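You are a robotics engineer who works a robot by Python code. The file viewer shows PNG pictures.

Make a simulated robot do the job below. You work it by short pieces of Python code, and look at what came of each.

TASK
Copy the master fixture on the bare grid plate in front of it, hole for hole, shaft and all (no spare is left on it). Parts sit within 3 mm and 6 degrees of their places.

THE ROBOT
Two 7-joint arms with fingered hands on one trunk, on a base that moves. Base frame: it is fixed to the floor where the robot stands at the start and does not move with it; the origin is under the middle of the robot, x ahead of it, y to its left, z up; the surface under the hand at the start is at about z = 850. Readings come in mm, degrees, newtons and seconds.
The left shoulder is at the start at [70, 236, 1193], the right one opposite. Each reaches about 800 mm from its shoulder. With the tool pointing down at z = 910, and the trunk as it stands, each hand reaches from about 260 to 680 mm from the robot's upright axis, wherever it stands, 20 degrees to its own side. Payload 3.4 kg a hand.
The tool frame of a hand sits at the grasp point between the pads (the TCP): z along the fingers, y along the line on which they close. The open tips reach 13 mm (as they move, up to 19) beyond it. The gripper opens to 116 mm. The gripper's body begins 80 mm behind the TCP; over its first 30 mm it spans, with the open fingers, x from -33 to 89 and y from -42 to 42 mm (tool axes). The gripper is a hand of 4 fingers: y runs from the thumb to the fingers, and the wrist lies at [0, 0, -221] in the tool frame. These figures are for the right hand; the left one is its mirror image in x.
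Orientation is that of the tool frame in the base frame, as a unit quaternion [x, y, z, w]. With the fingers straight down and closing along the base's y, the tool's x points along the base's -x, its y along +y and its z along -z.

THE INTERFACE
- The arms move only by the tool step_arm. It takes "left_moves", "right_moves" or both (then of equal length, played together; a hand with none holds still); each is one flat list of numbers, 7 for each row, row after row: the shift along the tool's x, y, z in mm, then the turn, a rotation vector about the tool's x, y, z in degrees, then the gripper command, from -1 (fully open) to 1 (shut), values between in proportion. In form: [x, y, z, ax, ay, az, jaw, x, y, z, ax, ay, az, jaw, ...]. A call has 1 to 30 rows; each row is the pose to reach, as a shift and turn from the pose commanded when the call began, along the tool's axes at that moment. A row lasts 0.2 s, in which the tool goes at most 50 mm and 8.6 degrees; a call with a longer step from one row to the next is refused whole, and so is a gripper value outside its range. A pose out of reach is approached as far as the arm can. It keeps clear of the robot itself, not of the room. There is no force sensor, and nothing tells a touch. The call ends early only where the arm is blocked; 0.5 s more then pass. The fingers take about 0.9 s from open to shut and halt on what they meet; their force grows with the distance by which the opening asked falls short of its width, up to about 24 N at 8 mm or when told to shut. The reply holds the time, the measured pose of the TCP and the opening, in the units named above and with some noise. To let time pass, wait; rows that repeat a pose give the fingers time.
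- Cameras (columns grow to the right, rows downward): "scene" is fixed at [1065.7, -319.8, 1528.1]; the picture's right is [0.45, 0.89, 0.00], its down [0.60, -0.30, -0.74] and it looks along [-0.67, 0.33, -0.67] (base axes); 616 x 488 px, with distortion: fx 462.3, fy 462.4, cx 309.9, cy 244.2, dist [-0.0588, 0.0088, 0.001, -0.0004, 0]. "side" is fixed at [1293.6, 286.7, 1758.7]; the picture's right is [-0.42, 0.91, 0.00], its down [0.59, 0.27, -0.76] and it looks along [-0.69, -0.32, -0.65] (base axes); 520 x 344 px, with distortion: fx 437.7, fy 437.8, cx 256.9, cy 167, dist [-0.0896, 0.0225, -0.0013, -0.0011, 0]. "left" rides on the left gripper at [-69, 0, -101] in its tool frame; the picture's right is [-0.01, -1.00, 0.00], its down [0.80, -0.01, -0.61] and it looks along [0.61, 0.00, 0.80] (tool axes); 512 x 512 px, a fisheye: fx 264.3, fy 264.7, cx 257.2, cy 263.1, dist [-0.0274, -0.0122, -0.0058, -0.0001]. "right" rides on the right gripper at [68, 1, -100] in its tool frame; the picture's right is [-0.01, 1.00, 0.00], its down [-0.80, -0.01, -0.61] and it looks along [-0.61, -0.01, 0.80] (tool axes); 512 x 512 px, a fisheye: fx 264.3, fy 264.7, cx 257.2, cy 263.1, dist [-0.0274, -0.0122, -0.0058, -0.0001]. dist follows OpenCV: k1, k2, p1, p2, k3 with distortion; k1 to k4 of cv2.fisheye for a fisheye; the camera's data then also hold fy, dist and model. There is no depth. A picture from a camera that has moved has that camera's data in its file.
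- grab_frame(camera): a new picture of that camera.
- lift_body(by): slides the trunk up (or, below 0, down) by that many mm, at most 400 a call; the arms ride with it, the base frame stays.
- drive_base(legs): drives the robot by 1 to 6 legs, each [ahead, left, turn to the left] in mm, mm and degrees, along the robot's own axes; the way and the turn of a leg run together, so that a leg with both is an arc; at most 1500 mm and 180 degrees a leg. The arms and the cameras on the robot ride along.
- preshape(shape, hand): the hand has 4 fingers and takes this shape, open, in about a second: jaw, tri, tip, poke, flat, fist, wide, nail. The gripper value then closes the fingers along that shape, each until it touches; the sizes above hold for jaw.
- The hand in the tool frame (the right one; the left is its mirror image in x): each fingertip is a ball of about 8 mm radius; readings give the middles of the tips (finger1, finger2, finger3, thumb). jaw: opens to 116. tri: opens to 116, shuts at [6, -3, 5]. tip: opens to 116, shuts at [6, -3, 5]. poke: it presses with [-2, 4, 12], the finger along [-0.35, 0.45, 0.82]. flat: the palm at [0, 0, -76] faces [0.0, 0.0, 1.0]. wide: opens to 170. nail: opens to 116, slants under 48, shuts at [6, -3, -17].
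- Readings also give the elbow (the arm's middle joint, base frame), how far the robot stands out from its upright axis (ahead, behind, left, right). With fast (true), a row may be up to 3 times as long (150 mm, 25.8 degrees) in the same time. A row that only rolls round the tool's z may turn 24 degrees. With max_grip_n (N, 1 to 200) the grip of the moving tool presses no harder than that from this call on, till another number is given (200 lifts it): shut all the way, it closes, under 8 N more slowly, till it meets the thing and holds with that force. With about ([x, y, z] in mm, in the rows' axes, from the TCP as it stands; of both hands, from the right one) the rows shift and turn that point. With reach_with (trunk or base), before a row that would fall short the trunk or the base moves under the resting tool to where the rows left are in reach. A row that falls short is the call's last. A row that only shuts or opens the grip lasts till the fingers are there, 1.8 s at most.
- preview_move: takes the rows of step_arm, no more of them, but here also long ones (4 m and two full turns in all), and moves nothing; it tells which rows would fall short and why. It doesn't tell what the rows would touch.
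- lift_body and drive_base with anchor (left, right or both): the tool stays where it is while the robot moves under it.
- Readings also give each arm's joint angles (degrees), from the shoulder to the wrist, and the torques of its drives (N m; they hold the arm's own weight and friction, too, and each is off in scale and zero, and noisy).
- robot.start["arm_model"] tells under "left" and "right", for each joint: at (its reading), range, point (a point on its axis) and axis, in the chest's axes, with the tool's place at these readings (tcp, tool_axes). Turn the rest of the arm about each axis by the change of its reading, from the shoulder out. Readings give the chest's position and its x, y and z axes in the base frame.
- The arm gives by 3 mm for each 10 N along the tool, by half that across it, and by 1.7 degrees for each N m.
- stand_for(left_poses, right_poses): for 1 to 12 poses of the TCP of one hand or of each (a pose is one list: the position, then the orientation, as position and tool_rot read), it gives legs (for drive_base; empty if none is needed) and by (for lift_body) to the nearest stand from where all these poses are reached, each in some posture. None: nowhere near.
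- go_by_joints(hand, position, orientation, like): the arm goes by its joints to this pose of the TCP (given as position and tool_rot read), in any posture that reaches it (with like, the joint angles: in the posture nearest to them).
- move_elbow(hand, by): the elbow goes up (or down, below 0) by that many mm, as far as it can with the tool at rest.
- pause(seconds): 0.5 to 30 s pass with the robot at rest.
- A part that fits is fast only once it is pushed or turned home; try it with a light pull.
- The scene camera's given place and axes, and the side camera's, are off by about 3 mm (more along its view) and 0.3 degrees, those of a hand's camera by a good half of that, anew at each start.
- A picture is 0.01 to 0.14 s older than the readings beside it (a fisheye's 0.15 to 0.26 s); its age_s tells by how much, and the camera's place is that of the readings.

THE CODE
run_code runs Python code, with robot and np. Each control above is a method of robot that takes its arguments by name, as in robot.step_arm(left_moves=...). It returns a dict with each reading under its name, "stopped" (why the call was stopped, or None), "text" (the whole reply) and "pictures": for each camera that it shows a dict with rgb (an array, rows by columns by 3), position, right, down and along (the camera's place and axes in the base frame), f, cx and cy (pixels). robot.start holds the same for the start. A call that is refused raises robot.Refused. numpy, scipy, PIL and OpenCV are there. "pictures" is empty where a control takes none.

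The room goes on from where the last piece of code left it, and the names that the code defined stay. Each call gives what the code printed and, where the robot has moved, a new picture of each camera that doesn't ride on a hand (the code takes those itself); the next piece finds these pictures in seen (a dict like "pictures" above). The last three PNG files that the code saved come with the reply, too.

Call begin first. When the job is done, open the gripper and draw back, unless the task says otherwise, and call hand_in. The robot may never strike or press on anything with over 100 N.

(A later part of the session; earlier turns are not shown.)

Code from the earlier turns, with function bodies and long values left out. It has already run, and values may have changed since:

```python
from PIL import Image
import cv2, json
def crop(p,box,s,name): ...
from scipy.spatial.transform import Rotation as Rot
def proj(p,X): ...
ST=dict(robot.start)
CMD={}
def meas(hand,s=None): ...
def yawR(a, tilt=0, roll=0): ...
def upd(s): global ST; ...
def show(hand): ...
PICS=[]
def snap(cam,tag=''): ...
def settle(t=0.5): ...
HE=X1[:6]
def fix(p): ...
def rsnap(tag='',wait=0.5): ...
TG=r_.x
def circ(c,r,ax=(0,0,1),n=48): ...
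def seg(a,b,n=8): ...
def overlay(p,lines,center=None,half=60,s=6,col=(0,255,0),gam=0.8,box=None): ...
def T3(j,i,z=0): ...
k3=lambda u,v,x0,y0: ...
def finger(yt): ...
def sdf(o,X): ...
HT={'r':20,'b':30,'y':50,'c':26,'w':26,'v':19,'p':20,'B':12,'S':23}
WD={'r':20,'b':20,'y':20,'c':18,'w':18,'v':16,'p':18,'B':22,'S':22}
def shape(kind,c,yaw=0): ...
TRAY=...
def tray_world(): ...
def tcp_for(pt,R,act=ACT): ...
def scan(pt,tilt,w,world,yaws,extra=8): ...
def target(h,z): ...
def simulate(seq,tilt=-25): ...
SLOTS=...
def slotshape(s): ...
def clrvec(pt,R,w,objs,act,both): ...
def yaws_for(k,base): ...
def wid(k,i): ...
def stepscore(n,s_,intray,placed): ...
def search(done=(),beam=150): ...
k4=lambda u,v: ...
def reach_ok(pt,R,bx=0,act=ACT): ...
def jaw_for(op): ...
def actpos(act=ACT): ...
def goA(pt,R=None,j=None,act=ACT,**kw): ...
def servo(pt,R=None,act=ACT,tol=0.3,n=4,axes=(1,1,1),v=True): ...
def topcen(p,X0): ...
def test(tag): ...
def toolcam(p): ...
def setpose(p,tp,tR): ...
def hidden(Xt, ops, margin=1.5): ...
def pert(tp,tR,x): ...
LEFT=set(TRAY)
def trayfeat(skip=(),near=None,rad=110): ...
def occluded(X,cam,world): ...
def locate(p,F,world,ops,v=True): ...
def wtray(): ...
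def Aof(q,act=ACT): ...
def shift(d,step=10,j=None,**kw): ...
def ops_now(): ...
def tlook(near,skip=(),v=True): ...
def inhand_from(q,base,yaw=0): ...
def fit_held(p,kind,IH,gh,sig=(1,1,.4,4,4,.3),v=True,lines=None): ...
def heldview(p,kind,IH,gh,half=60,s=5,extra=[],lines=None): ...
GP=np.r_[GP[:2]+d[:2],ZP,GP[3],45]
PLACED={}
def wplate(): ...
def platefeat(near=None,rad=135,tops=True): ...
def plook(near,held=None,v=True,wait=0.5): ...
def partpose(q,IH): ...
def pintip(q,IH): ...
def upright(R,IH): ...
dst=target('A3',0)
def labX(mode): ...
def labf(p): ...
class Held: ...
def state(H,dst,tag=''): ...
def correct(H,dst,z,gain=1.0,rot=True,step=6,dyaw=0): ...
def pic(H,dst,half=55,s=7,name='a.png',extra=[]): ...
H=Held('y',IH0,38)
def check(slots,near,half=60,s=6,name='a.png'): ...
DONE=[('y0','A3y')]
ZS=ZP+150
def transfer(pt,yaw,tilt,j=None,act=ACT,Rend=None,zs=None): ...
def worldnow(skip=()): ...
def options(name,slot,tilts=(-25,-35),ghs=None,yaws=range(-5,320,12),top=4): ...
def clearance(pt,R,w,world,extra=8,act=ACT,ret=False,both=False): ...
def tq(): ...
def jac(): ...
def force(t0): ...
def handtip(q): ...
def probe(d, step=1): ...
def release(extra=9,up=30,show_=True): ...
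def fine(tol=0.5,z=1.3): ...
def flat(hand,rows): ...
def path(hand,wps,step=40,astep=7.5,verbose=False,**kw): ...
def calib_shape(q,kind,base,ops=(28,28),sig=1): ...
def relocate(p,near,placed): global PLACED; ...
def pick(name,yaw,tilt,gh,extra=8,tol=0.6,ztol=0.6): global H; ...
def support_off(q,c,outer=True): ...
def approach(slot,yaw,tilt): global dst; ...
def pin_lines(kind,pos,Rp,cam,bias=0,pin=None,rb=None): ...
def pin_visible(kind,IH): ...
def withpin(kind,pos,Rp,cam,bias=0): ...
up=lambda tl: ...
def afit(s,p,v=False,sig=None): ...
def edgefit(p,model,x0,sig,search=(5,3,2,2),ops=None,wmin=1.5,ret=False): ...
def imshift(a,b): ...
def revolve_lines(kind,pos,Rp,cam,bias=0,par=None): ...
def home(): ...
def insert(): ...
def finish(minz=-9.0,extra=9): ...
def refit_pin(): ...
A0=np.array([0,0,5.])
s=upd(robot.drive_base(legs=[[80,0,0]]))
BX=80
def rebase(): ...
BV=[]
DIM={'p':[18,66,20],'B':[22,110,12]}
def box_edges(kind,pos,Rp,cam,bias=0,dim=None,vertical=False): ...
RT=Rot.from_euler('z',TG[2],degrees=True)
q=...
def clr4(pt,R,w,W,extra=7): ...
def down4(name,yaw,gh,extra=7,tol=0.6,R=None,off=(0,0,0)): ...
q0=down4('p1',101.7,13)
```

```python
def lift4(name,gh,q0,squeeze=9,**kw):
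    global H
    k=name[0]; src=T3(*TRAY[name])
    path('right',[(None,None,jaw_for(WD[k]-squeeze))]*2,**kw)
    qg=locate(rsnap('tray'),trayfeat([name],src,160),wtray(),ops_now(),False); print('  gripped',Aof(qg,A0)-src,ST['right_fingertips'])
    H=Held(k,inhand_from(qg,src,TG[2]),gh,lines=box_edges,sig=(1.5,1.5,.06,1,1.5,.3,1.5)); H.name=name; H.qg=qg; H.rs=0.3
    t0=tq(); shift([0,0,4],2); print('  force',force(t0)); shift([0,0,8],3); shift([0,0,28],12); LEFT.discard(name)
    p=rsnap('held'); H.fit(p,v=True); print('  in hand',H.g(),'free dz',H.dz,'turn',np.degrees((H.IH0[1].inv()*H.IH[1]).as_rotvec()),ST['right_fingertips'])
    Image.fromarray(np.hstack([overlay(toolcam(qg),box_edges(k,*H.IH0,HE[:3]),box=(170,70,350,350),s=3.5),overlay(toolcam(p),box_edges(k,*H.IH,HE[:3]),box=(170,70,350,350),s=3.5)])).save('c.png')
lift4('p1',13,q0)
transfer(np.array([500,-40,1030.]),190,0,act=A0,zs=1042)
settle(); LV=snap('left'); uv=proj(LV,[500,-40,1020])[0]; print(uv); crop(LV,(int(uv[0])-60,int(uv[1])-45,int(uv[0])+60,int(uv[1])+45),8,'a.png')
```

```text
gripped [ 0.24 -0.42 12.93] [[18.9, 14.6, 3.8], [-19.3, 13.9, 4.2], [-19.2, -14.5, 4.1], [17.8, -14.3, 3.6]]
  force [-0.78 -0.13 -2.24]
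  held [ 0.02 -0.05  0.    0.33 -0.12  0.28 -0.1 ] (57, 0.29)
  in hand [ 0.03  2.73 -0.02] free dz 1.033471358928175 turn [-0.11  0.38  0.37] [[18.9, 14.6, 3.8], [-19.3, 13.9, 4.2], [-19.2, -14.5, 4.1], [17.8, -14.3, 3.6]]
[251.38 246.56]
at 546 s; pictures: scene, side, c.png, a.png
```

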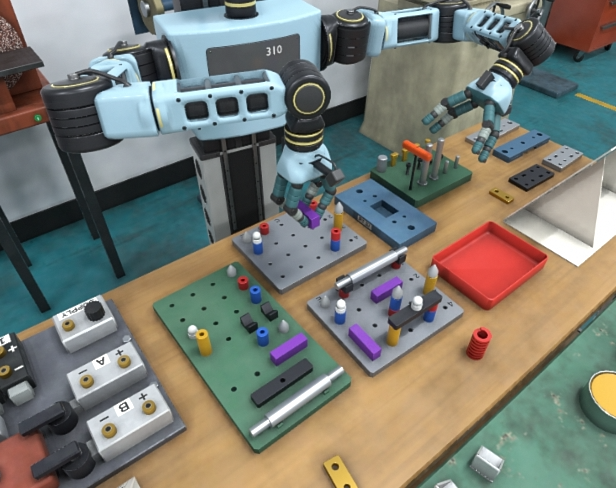

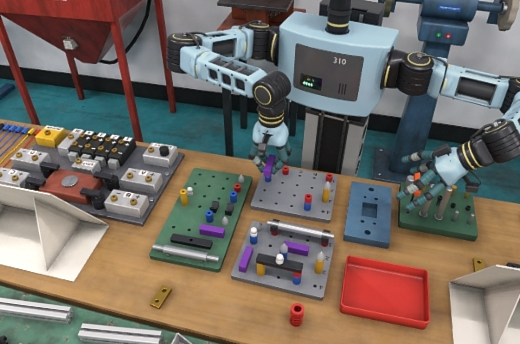

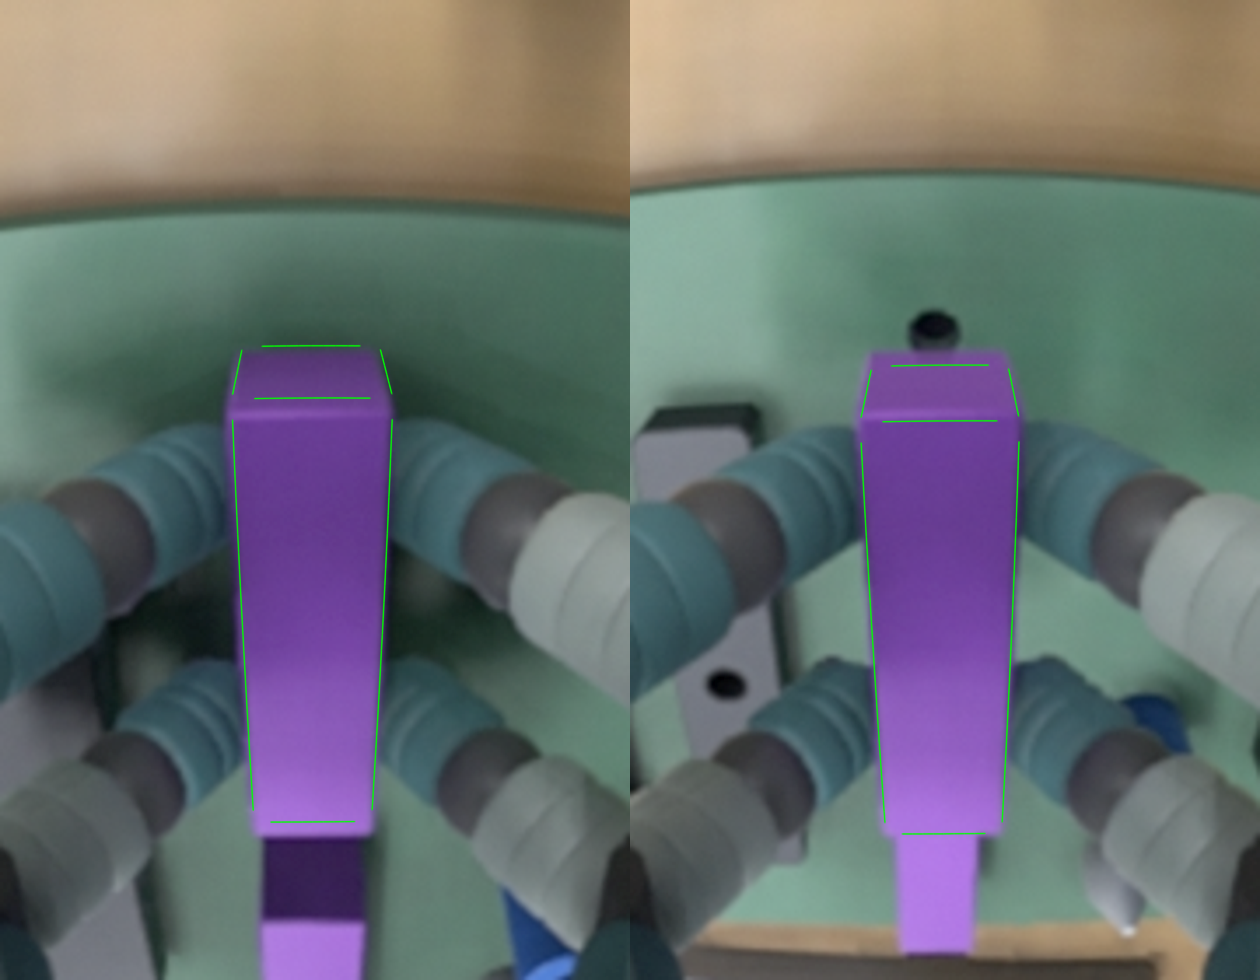

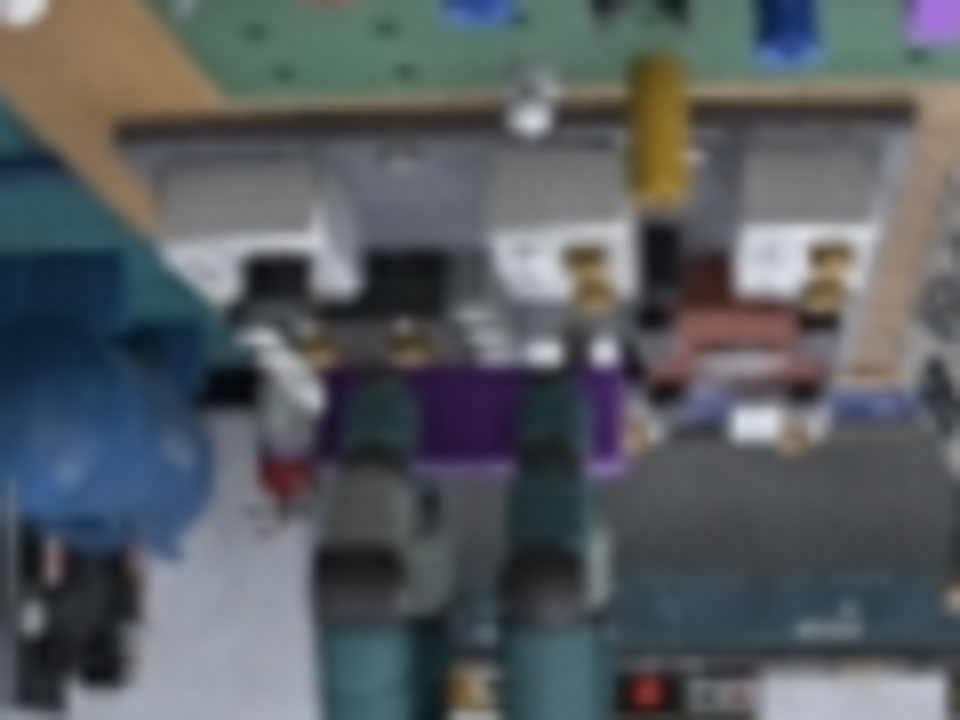

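```python
def box_edges(kind,pos,Rp,cam,bias=0,dim=None):
    W_,L_,H_=dim or DIM[kind]; M=Rp.as_matrix(); cl=(cam-pos)@M; w,l=W_/2+bias,L_/2+bias; out=[]; m=2.5
    for sg in(1,-1):
        out.append(seg([sg*w,-l+m,0 if sg*cl[0]>w else H_-.4],[sg*w,l-m,0 if sg*cl[0]>w else H_-.4],int(L_/2.5)))
        z=0.3 if sg*cl[1]>l else H_-.3
        out.append(seg([-w+m,sg*l,z],[w-m,sg*l,z],14))
        if sg*cl[1]>l+8 and abs(cl[0])<w: out+=[seg([s2*w,sg*l,1.5],[s2*w,sg*l,H_-1.5],8) for s2 in(1,-1)]
    if kind=='B': out.append(circ([0,0,H_],4.2-bias,n=20))
    return [pos+L@M.T for L in out]
DIM['p']=[18,66,20]
ref=[p for p in PICS if p['tag']=='held'][-1]
H.lines=box_edges; H.sig=(1.5,1.5,.3,.5,1.5,.3,1.5); H.IH=H.IH0; H.anchor=None; H.fit(ref,v=True); print(H.g(),H.dz,np.degrees((H.IH0[1].inv()*H.IH[1]).as_rotvec()))
Image.fromarray(overlay(toolcam(ref),box_edges('p',*H.IH,HE[:3]),box=(170,140,350,330),s=4.5)).save('c.png')
# the tray's holes for this bar
q=locate(ref,trayfeat(['p1'],T3(5,2.5),160),wtray(),ops_now(),False); print(support_off(q,T3(*TRAY['p1'])+RT.apply([0,-22.5,0]),outer=False))
def yawerr(Rp,yaw):
    v=Rp.apply([1,0,0]); return (np.degrees(np.arctan2(v[1],v[0]))-yaw+90)%180-90
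def approach4(slot,yaw,pyaw,stop=3.5):
    global dst
    k,hh,z,_=SLOTS[slot]; dst=target(hh,z); H.slot=slot; H.pyaw=pyaw
    print('clearance',clr4(dst+[0,0,H.gh],yawR(yaw,0),WD[k],worldnow([s_ for s_ in PLACED if SLOTS[s_][1]==hh or (k=='B' and s_ in('B4b','B4r','D4y'))])))
    R=upright(yawR(yaw,0),H.IH); R=Rot.from_euler('z',-yawerr(R*H.IH[1],pyaw),degrees=True)*R
    transfer(dst+[0,0,27]+R.apply(A0-H.IH[0]),yaw,0,act=A0,Rend=R)
    state(H,dst); print('   yaw err',yawerr(H.Rp,pyaw))
    for z,g in((7,1),(stop,.8)):
        correct(H,dst,z,gain=g,dyaw=-g*yawerr(H.Rp,pyaw)); state(H,dst); print('   yaw err',yawerr(H.Rp,pyaw))
    pic4()
def pic4(name='a.png'):
    b,Rp=partpose(H.q,H.IH); hs=22.5 if H.kind=='p' else 45; Rz=Rot.from_euler('z',H.pyaw,degrees=True)
    ex=[(circ(dst+Rz.apply([0,s_*hs,0]),4),(255,0,0)) for s_ in(1,-1)]+[(circ(b+Rp.apply([0,s_*hs,-10]),3.5),(0,255,255)) for s_ in(1,-1)]+[(circ(c,r),(255,255,0)) for c,r in platefeat(dst)]
    Image.fromarray(overlay(H.q,box_edges(H.kind,b,Rp,H.q['position'])+ex,box=(110,50,410,350),s=3.5)).save(name)
approach4('BC2p',100.5,GP[3])
```

```text
held [-0.02 -0.12  0.01 -0.09  0.15  0.12 -0.01] (57, 0.3)
[-0.03  0.77  0.01] 0.4619444377935166 [-0.33  1.18 -0.2 ]
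  support off [-0.43 -0.1  -0.12] (23, 0.2)
[-0.43 -0.1   0.  ]
clearance (np.float64(26.1), 'B4r')
 tip [ 0.01 -0.23 17.53] tilt [ 0.13 -0.01] free dz 0.00 hand z 40.26 cmd [  4.03 -19.83  39.75]
   yaw err 0.5565482065670011
 tip [-0.9   3.03  7.35] tilt [ 0.01 -0.53] free dz 0.00 hand z 29.95 cmd [  3.77 -19.63  29.23]
   yaw err 0.495451623724108
 tip [0.35 0.81 2.72] tilt [-0.29  0.12] free dz 0.00 hand z 25.58 cmd [  4.33 -21.87  25.59]
   yaw err -0.17754084336452536
at 553 s; pictures: scene, side, c.png, a.png
```

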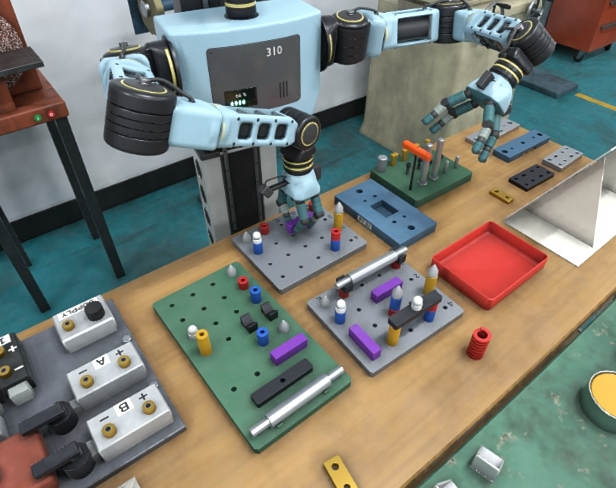

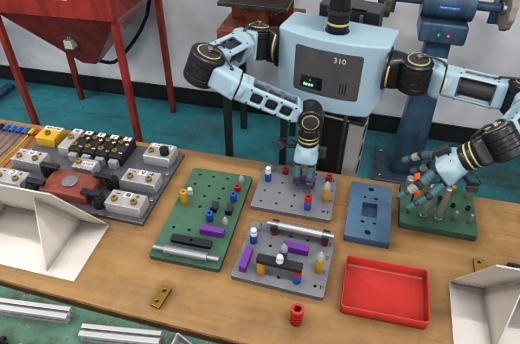

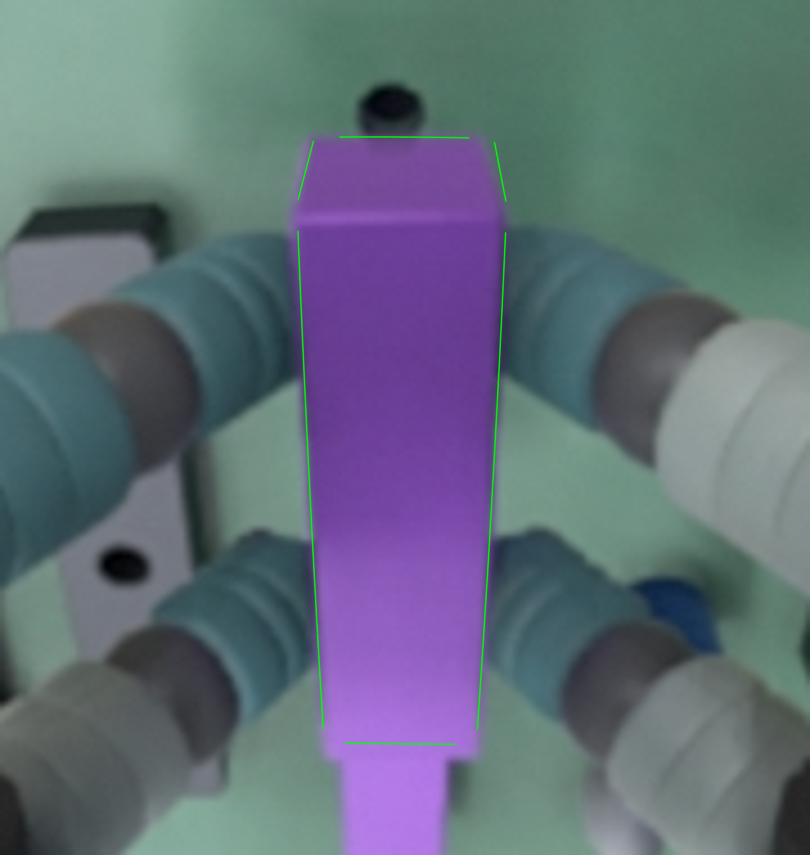

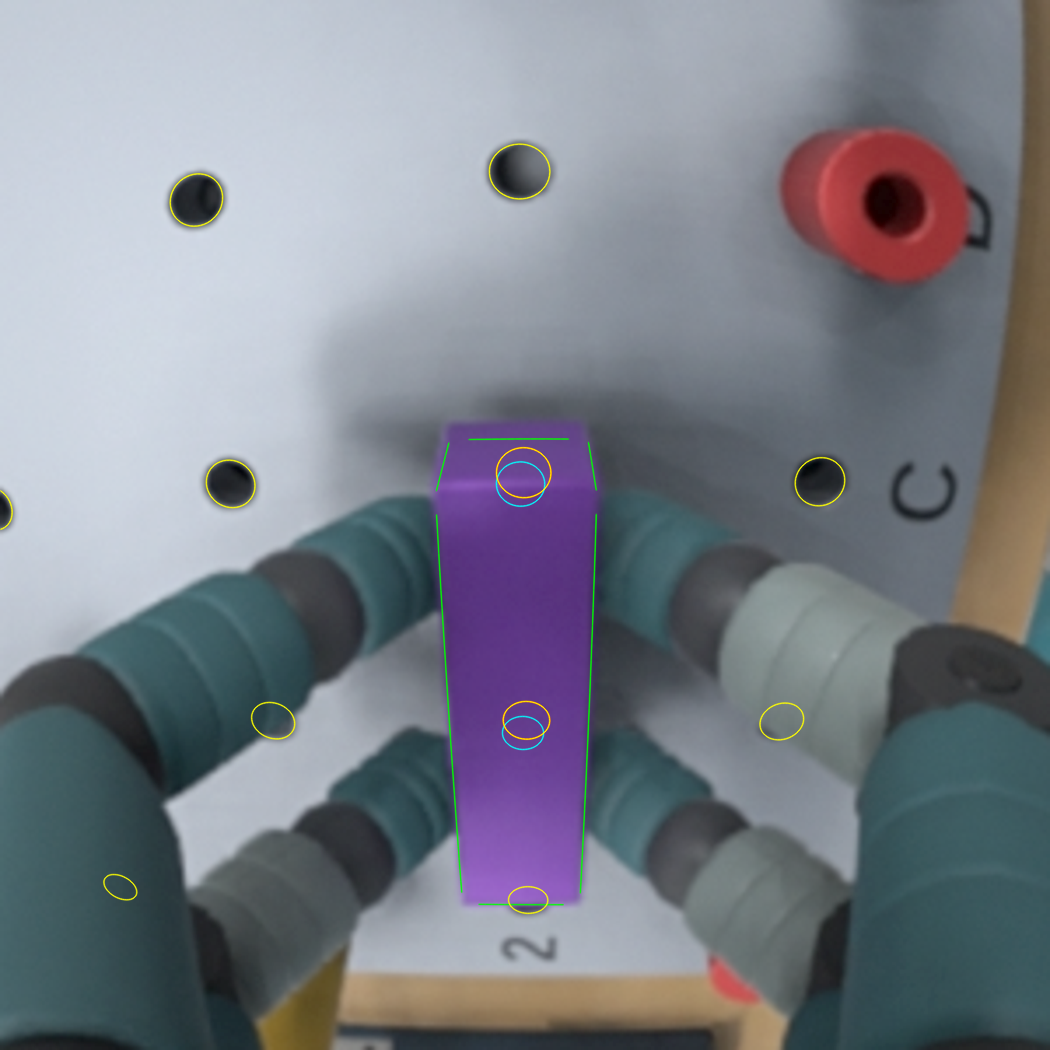

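```python
ih=inhand_from(q0,T3(*TRAY['p1']),TG[2])
x,info=edgefit(q0,lambda x:box_edges('p',ih[0]+ih[1].apply([x[3],x[4],0]),ih[1]*Rot.from_euler('z',x[5],degrees=True),HE[:3],dim=list(x[:3])),DIM['p']+[0,0,0],[1,2,.05,1,1,.5],ops=(25,25)); print(x,info)
for q in BV:
  for n in('p0','p1'):
    ih=inhand_from(q,T3(*TRAY[n]),TG[2])
    y,info=edgefit(q,lambda x:box_edges('p',ih[0]+ih[1].apply([x[3],x[4],0]),ih[1]*Rot.from_euler('z',x[5],degrees=True),HE[:3],dim=list(x[:3])),DIM['p']+[0,0,0],[1,2,.05,1,1,.5],ops=(60,60)); print(n,y,info)
DIM['p']=[x[0],x[1],20]
for p in [H.qg,H.q]:
    ih=H.IH0
    for i in range(3): ih=fit_held(p,'p',ih,13,sig=(2,2,2,.2,1.5,.05,1),lines=box_edges,v=i==2)
    print('shift',H.IH0[1].inv().apply(ih[0]-H.IH0[0]),np.degrees((H.IH0[1].inv()*ih[1]).as_rotvec()))
H.IH=H.anchor=ih; print(pintip(H.q,ih)-dst); pic4()
```

```text
Traceback (most recent call last):
  File "code79", line 3, in <module>
    x,info=edgefit(q0,lambda x:box_edges('p',ih[0]+ih[1].apply([x[3],x[4],0]),ih[1]*Rot.from_euler('z',x[5],degrees=True),HE[:3],dim=list(x[:3])),DIM['p']+[0,0,0],[1,2,.05,1,1,.5],ops=(25,25)); print(x,info)
           ~~~~~~~^^^^^^^^^^^^^^^^^^^^^^^^^^^^^^^^^^^^^^^^^^^^^^^^^^^^^^^^^^^^^^^^^^^^^^^^^^^^^^^^^^^^^^^^^^^^^^^^^^^^^^^^^^^^^^^^^^^^^^^^^^^^^^^^^^^^^^^^^^^^^^^^^^^^^^^^^^^^^^^^^^^^^^^^^^^^^^
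  File "code61", line 20, in edgefit
    x=least_squares(f,x,diff_step=None,x_scale=sig).x
      ~~~~~~~~~~~~~^^^^^^^^^^^^^^^^^^^^^^^^^^^^^^^^
  File "code61", line 18, in f
    r=((proj(q,np.vstack(model(x)))-tgt)*nr).sum(1)/0.6
        ~~~~~~~~~~~~~~~~~~~~~~~~~~~^~~~
ValueError: operands could not be broadcast together with shapes (98,2) (96,2)
at 553 s; pictures: none, as the robot has not moved
```

```python
def box_edges(kind,pos,Rp,cam,bias=0,dim=None):
    W_,L_,H_=dim or DIM[kind]; M=Rp.as_matrix(); cl=(cam-pos)@M; w,l=W_/2+bias,L_/2+bias; out=[]; m=2.5; n=26 if kind=='p' else 40
    for sg in(1,-1):
        z=0.3 if sg*cl[0]>w else H_-.4
        out.append(seg([sg*w,-l+m,z],[sg*w,l-m,z],n))
        z=0.3 if sg*cl[1]>l else H_-.3
        out.append(seg([-w+m,sg*l,z],[w-m,sg*l,z],14))
        if kind=='p' and sg*cl[1]>50 and abs(cl[0])<6: out+=[seg([s2*w,sg*l,1.5],[s2*w,sg*l,H_-1.5],8) for s2 in(1,-1)]
    if kind=='B': out.append(circ([0,0,H_],4.2-bias,n=20))
    return [pos+L@M.T for L in out]
def calib_box(q,n,ops,sz=.05):
    k=n[0]; ih=inhand_from(q,T3(*TRAY[n]),TG[2])
    x,info=edgefit(q,lambda x:box_edges(k,ih[0]+ih[1].apply([x[3],x[4],0]),ih[1]*Rot.from_euler('z',x[5],degrees=True),HE[:3],dim=list(x[:3])),list(DIM[k])+[0,0,0],[1,2,sz,1,1,.5],ops=ops); print(n,x,info); return x
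x=calib_box(q0,'p1',(25,25))
for q in BV:
  for n in('p0','p1'):
    try: calib_box(q,n,(60,60))
    except ValueError: pass
DIM['p']=[x[0],x[1],20]
for p in [H.qg,H.q]:
    ih=H.IH0
    for i in range(3): ih=fit_held(p,'p',ih,13,sig=(2,2,2,.2,1.5,.05,1),lines=box_edges,v=i==2)
    print('shift',H.IH0[1].inv().apply(ih[0]-H.IH0[0]),np.degrees((H.IH0[1].inv()*ih[1]).as_rotvec()))
H.IH=H.anchor=ih; print(pintip(H.q,ih)-dst); pic4()
```

```text
p1 [17.93 68.13 20.   -0.19  1.3   0.03] (96, 0.16)
p0 [17.52 66.9  20.    0.04  0.59 -0.5 ] (95, 0.11)
p1 [17.74 65.82 20.   -0.18  0.13 -0.16] (80, 0.08)
p0 [18.22 65.71 20.   -0.54  0.66 -0.11] (62, 0.09)
p1 [18.58 65.66 20.   -0.74 -1.06  0.08] (61, 0.07)
p0 [17.5  66.1  20.   -0.09 -0.03 -0.14] (80, 0.07)
p1 [17.71 67.28 20.   -0.06 -1.05  0.32] (96, 0.12)
  held [ 0.01  0.    0.   -0.01 -0.09  0.   -0.04] (80, 0.16)
shift [0.35 1.41 0.95] [-0.03 -0.43  0.39]
  held [-0.02  0.01 -0.01  0.    0.2   0.01 -0.  ] (76, 0.14)
shift [0.19 1.67 0.62] [0.   1.01 0.65]
[ 0.72 -0.6   3.34]
at 553 s; pictures: a.png
```

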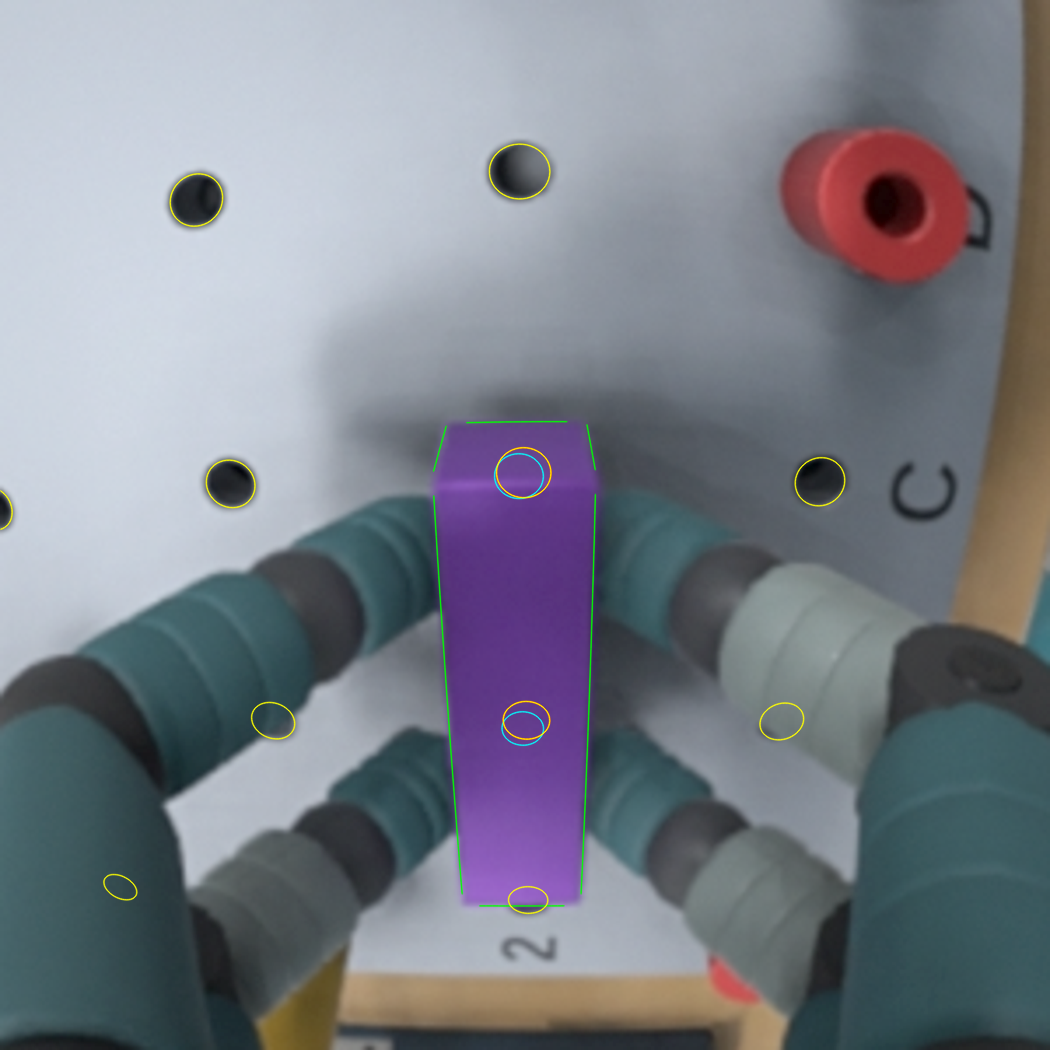

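```python
DIM['p']=[17.8,65,22]; HT['p']=22
calib_box(q0,'p1',(25,25))
for q in BV:
  for n in('p0','p1'): calib_box(q,n,(60,60))
for p in [H.qg,H.q]:
    ih=H.IH0
    for i in range(3): ih=fit_held(p,'p',ih,13,sig=(2,2,2,.2,1.5,.05,1),lines=box_edges,v=i==2)
    print('shift',H.IH0[1].inv().apply(ih[0]-H.IH0[0]),np.degrees((H.IH0[1].inv()*ih[1]).as_rotvec()))
H.IH=H.anchor=ih; state(H,dst); print(yawerr(H.Rp,H.pyaw))
correct(H,dst,3,gain=.8,dyaw=-yawerr(H.Rp,H.pyaw)); state(H,dst); print(yawerr(H.Rp,H.pyaw)); pic4()
```

```text
p1 [17.64 66.13 22.   -0.15  0.17 -0.  ] (95, 0.23)
p0 [17.37 65.54 22.    0.03 -0.07 -0.45] (94, 0.12)
p1 [17.58 65.2  22.   -0.2  -0.09 -0.16] (80, 0.08)
p0 [17.44 65.06 22.   -0.15  0.34 -0.08] (61, 0.1)
p1 [17.76 64.94 22.   -0.32 -0.71  0.07] (61, 0.08)
p0 [17.33 65.44 22.   -0.11 -0.01 -0.14] (80, 0.07)
p1 [17.56 66.09 22.   -0.07 -0.45  0.27] (96, 0.11)
  held [ 0.   -0.03  0.01  0.02 -0.08 -0.03  0.  ] (84, 0.22)
shift [ 0.47 -0.34  1.95] [ 0.09 -0.41  0.17]
  held [-0.02  0.01 -0.02  0.03  0.18 -0.03  0.02] (83, 0.37)
shift [ 0.07 -0.06  1.55] [0.1  1.15 0.63]
 tip [ 1.05 -2.26  4.36] tilt [-0.2  -0.25] free dz 0.00 hand z 25.67 cmd [  4.33 -21.87  25.59]
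0.11634141611533266
 tip [ 0.1  -0.73  2.7 ] tilt [0.21 0.39] free dz 0.00 hand z 24.21 cmd [  3.52 -19.97  24.3 ]
0.10905453528147291
at 555 s; pictures: scene, side, a.png
```

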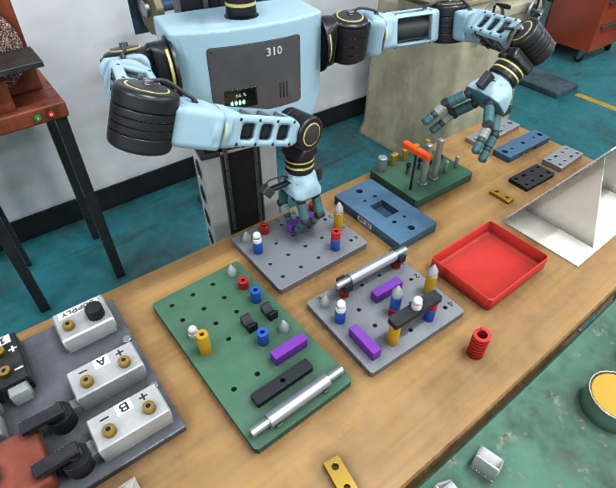

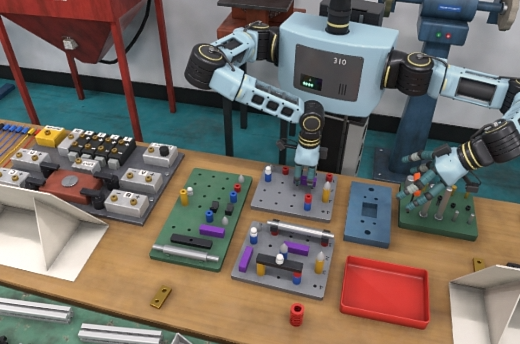

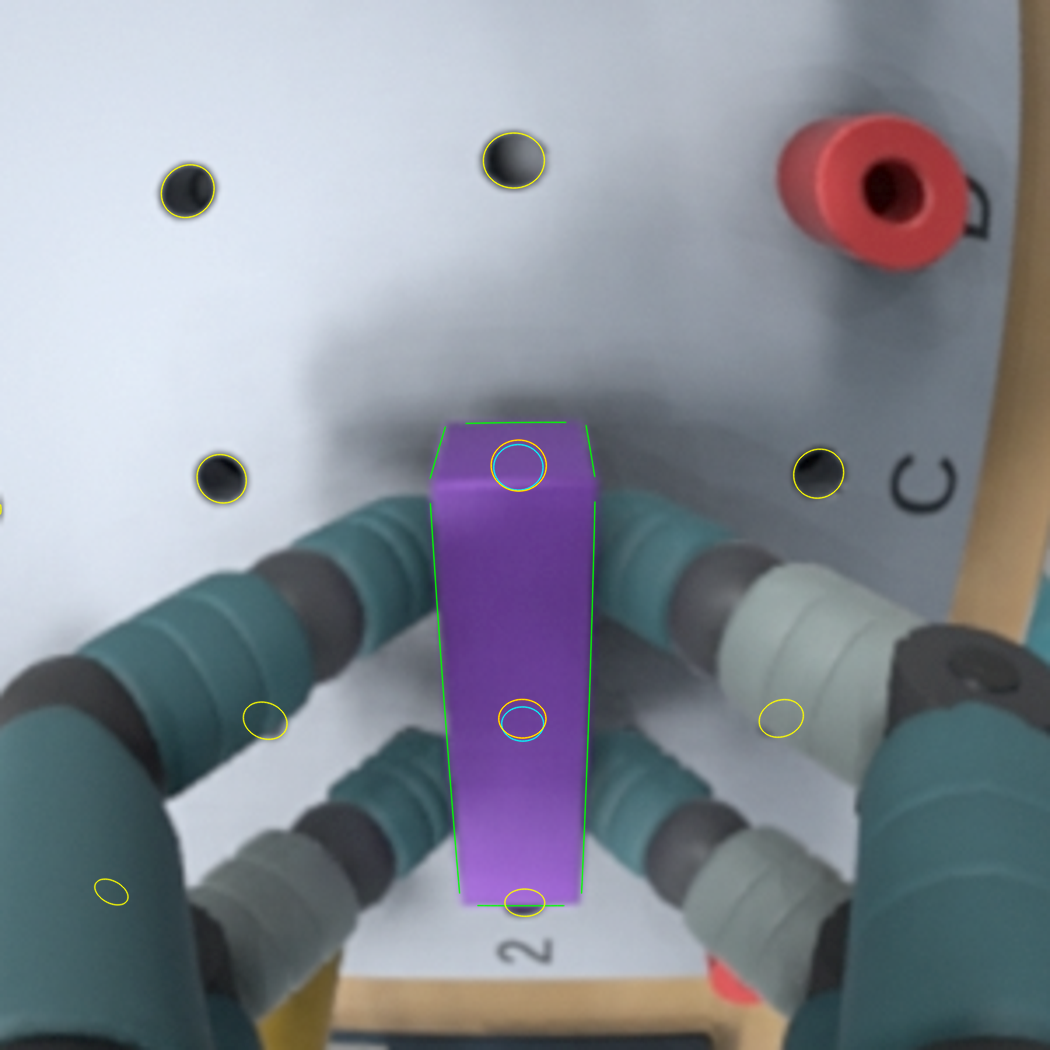

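```python
def imshift(a,b):
    if H.kind in 'pB': pt=H.IH[0]+H.IH[1].apply([0,np.sign(H.IH[1].inv().apply(HE[:3]-H.IH[0])[1])*DIM[H.kind][1]/2,HT[H.kind]/2])
    else: pt=H.IH[0]+H.IH[1].apply([0,0,{'w':6,'c':22,'v':10}.get(H.kind,HT[H.kind]*0.9)])
    c=proj(toolcam(a),pt)[0]; u,v=int(c[0]),int(c[1]); hw=17
    A=a['rgb'][v-hw:v+hw,u-hw:u+hw].astype(np.float32); B=b['rgb'][v-hw-10:v+hw+10,u-hw-10:u+hw+10].astype(np.float32)
    A=cv2.resize(A,None,fx=4,fy=4,interpolation=cv2.INTER_CUBIC); B=cv2.resize(B,None,fx=4,fy=4,interpolation=cv2.INTER_CUBIC)
    r=cv2.matchTemplate(B,A,cv2.TM_CCOEFF_NORMED); k=np.unravel_index(r.argmax(),r.shape); return np.array([k[1]/4-10,k[0]/4-10])
fine(z=2); print(yawerr(H.Rp,H.pyaw)); ok=insert(); print(ok); pic4()
```

```text
tip [-0.55  0.28  1.63] tilt [0.21 0.42] free dz 0.00 hand z 23.14 cmd [  3.45 -19.46  23.6 ]
 tip [0.1  0.34 2.01] tilt [0.21 0.42] free dz 0.00 hand z 23.53 cmd [  3.78 -19.63  23.97]
0.09051186581281456
  depth [ 0.12 -0.57 -0.49] force [-1.76  0.21  2.69] shift in hand px [0.25 0.  ]
  depth [-0.08 -0.53 -3.07] force [-2.09  0.07 -0.84] shift in hand px [0.75 0.25]
  depth [-0.08 -0.49 -6.66] force [-2.26  0.14  0.73] shift in hand px [1.   0.75]
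  depth [-0.24 -0.68 -8.74] force [-0.99  2.34  2.06] shift in hand px [2.25 1.25]
  depth [-0.1  -0.67 -9.46] force [-1.14  0.76  3.66] shift in hand px [3.75 1.25]
  depth [-0.04 -0.63 -9.74] force [-1.35  0.47  8.37] shift in hand px [3.75 1.25]
True
at 565 s; pictures: scene, side, a.png
```

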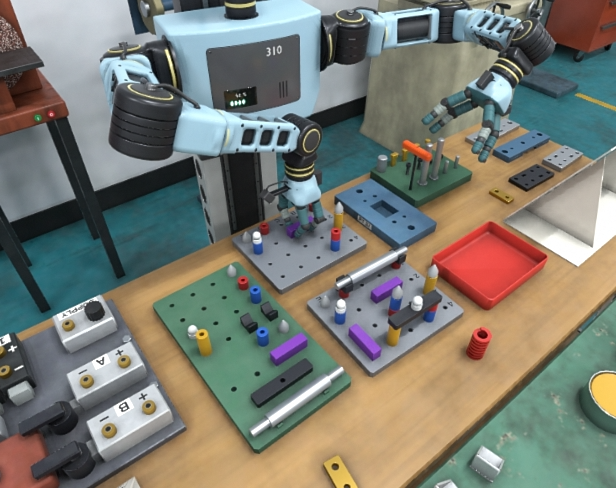

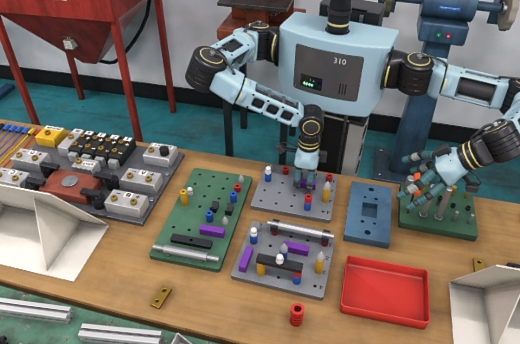

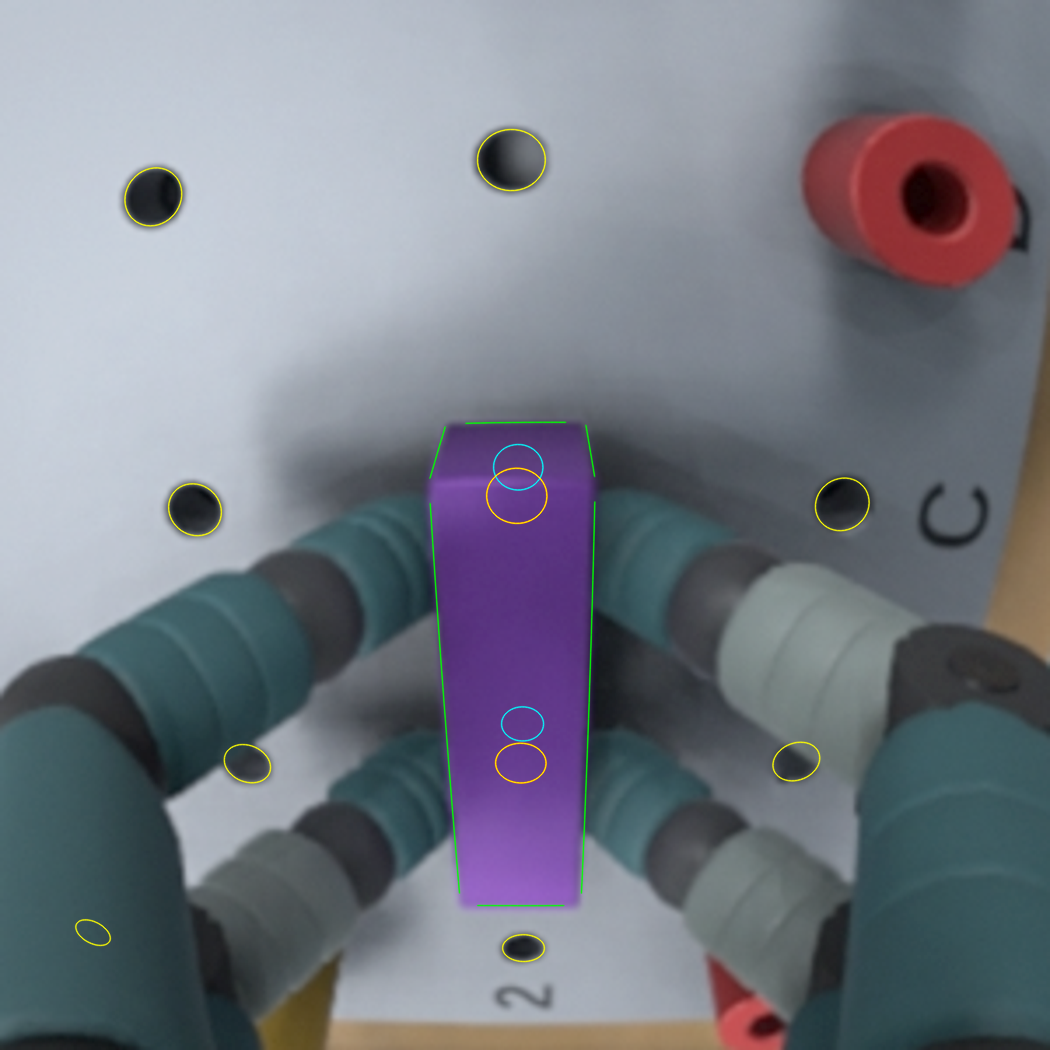

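```python
def release4(extra=8,up=30):
    k=H.kind; shift([0,0,1.2]); path('right',[(None,None,jaw_for(WD[k]+extra))]); PLACED[H.slot]=dst; DONE.append((H.name,H.slot))
    shift([0,0,up],10); q=plook(dst); ih0=inhand_from(q,dst,H.pyaw)
    ih=fit_held(q,k,ih0,HT[k]/2,sig=(1,1,1.5,.3,.3,.1,1),lines=box_edges); print('seat',partpose(q,ih)[0]-dst)
    Image.fromarray(overlay(q,box_edges(k,dst,Rot.from_euler('z',H.pyaw,degrees=True),q['position']),dst+[0,0,HT[k]/2],90,5)).save('b.png')
release4()
for y in(101.7,281.7): print('p0 pick',y,clr4(T3(*TRAY['p0'])+[0,0,14],yawR(y),18,worldnow(['p0','B0'])))
for y in(10.5,190.5): print('E34 put',y,clr4(target('E34',14),yawR(y),18,worldnow()))
```

```text
locate 11 [ 0.49 -0.12  0.3  -0.02 -0.01  0.03  0.    0.13] (136, 0.18)
  held [ 0.21 -0.91  1.45  0.06  0.09 -0.04 -0.  ] (94, 0.25)
seat [ 0.35 -0.85  1.45]
p0 pick 101.7 (np.float64(-2.7), 'b3')
p0 pick 281.7 (np.float64(-2.7), 'b3')
E34 put 10.5 (np.float64(29.5), 'b0')
E34 put 190.5 (np.float64(29.5), 'b0')
at 568 s; pictures: scene, side, b.png
```

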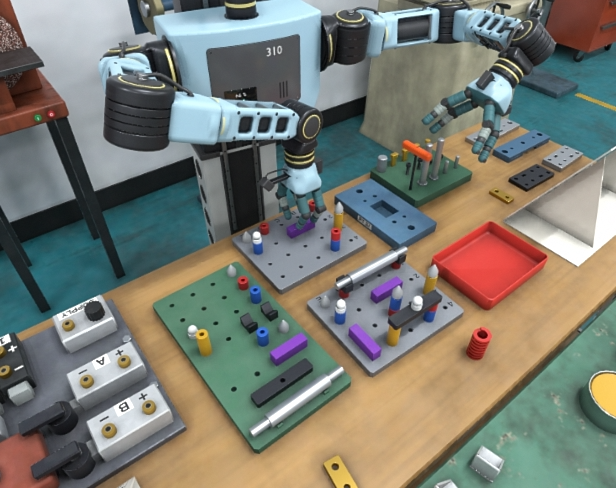

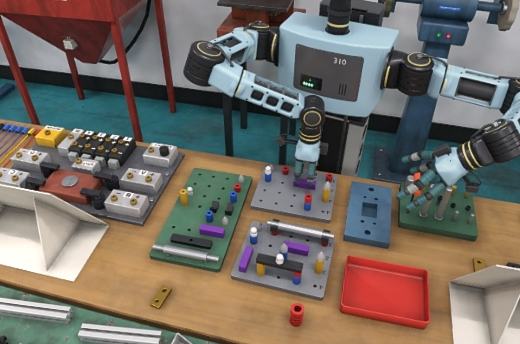

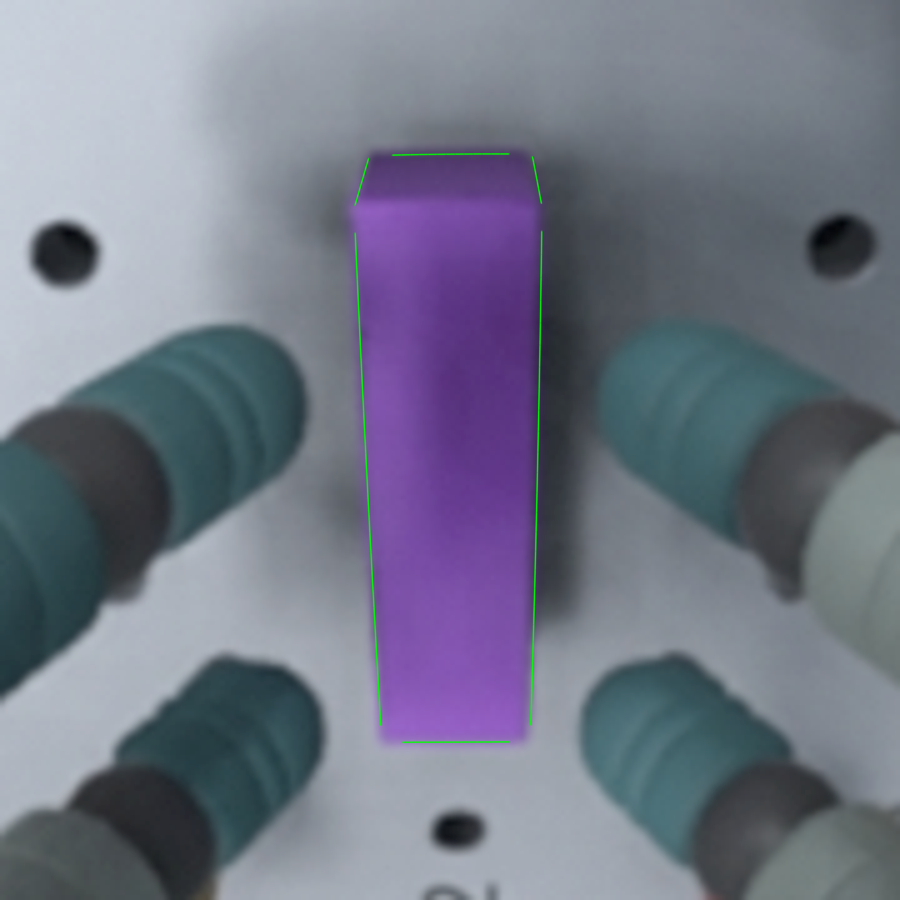

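```python
options('r0','C3r',ghs=[14]); options('b3','C3b',ghs=[23])
```

```text
r0 C3r -25 14 pick 307:2 79:2 91:1 295:1 187:-0 139:-0 199:-1 235:-1 247:-2 175:-2
r0 C3r -25 14 put  43:6 31:6 19:4 55:3 319:2 247:2 115:2 67:1 235:-0 223:-0
r0 C3r -35 14 pick 187:6(hid) 199:5(hid) 175:4 211:4 163:2 223:2 151:2 91:0 235:0 67:-0
r0 C3r -35 14 put  247:6 127:6 235:6(hid) 223:6 211:6 151:6 139:6 199:4 115:2 103:-1
b3 C3b -25 23 pick 163:12 223:10 175:9 43:9 31:9 235:8 151:8 19:7 187:7 55:7
b3 C3b -25 23 put  211:27 199:26 223:24 235:21 187:20 247:19 127:18 259:18 139:18 115:16
b3 C3b -35 23 pick 43:11 31:10 235:8 19:8 7:6 55:5 139:5 -5:5 247:4 319:4
b3 C3b -35 23 put  211:24 223:23 235:21 199:21 247:19 139:18 127:18 115:17 187:15 103:15
at 568 s; pictures: none, as the robot has not moved
```

```python
for tl in(-30,-35,-40):
  for gh in(14,15.5):
    a=[(clearance(T3(*TRAY['r0'])+[0,0,gh],yawR(y,tl),20,worldnow(['r0']),7),y) for y in range(60,320,6)]
    b=[(clearance(target('C3',gh),yawR(y,tl),20,worldnow(),7),y) for y in range(24,320,6) if reach_ok(target('C3',gh),yawR(y,tl),BX)]
    print(tl,gh,[(float(c),w,y) for (c,w),y in sorted(a,reverse=True)[:3]],[(float(c),w,y) for (c,w),y in sorted(b,reverse=True)[:5]])
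```

```text
-30 14 [(3.9, 'c0', 192), (2.5, 'c0', 186), (2.4, 'c0', 198)] [(5.5, 'BC2p', 252), (3.7, 'BC2p', 120), (3.6, 'BC2p', 246), (3.0, 'BC2p', 192), (3.0, 'BC2p', 126)]
-30 15.5 [(4.8, 'c0', 192), (3.5, 'c0', 186), (3.4, 'c0', 198)] [(6.0, 'A3c', 252), (5.0, 'BC2p', 246), (4.4, 'BC2p', 126), (4.4, 'BC2p', 120), (4.4, 'B4r', 192)]
-35 14 [(6.8, 'c0', 192), (5.6, 'c0', 198), (5.6, 'c0', 186)] [(5.9, 'BC2p', 126), (5.8, 'BC2p', 246), (5.6, 'BC2p', 132), (5.5, 'BC2p', 240), (5.5, 'BC2p', 234)]
-35 15.5 [(7.8, 'c0', 192), (6.7, 'c0', 186), (6.6, 'c0', 198)] [(7.3, 'BC2p', 246), (7.1, 'BC2p', 132), (7.0, 'BC2p', 240), (7.0, 'BC2p', 234), (7.0, 'BC2p', 228)]
-40 14 [(9.9, 'c0', 192), (8.9, 'c0', 186), (8.8, 'c0', 198)] [(8.3, 'BC2p', 132), (8.2, 'BC2p', 138), (8.1, 'BC2p', 240), (8.1, 'BC2p', 234), (8.1, 'BC2p', 228)]
-40 15.5 [(11.0, 'c0', 192), (10.0, 'c0', 186), (9.9, 'c0', 198)] [(9.7, 'BC2p', 138), (9.6, 'BC2p', 240), (9.6, 'BC2p', 234), (9.6, 'BC2p', 228), (9.6, 'BC2p', 222)]
at 568 s; pictures: none, as the robot has not moved
```

```python
pick('r0',192,-38,15,extra=7)
H.lines=withpin; H.anchor=None; H.fit([p for p in PICS if p['tag']=='held'][-1],v=True); H.rs=0.7
approach('C3r',138,-38)
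```

```text
clearance (np.float64(9.4), 'c0')
  locate 10 [ 1.06  0.11 -0.57 -0.    0.06 -0.03  0.05  0.32] (202, 0.21)
  above [ 0.13 -0.58 10.24]
  at [-0.45  0.49  0.86]
  at [0.07 0.48 0.48]
  gripped [0.19 0.56 0.5 ] [19.1, 14.6, 3.5] [17.6, -13.9, 4.5]
  held [ 0.02  0.01  0.   -0.07  0.06  0.02] (60, 0.15)
  in hand [-1.11 -0.22  0.01] free dz 0.0886653857763067 tilt [1.06 0.51 0.  ]
  held [ 0.04 -0.01  0.    0.13  0.07  0.02] (65, 0.16)
clearance (np.float64(8.1), 'BC2p')
 tip [ 0.03 -1.6  16.56] tilt [0.48 0.31] free dz 0.00 hand z 42.05 cmd [ 1.45 -0.56 42.48]
 tip [-0.01 -0.15  6.68] tilt [-0.26  0.14] free dz 0.00 hand z 32.18 cmd [ 1.2   0.9  32.93]
 tip [0.18 0.23 3.55] tilt [-0.19  0.19] free dz 0.00 hand z 29.05 cmd [ 1.21  1.02 29.75]
at 588 s; pictures: scene, side, c.png, a.png
```

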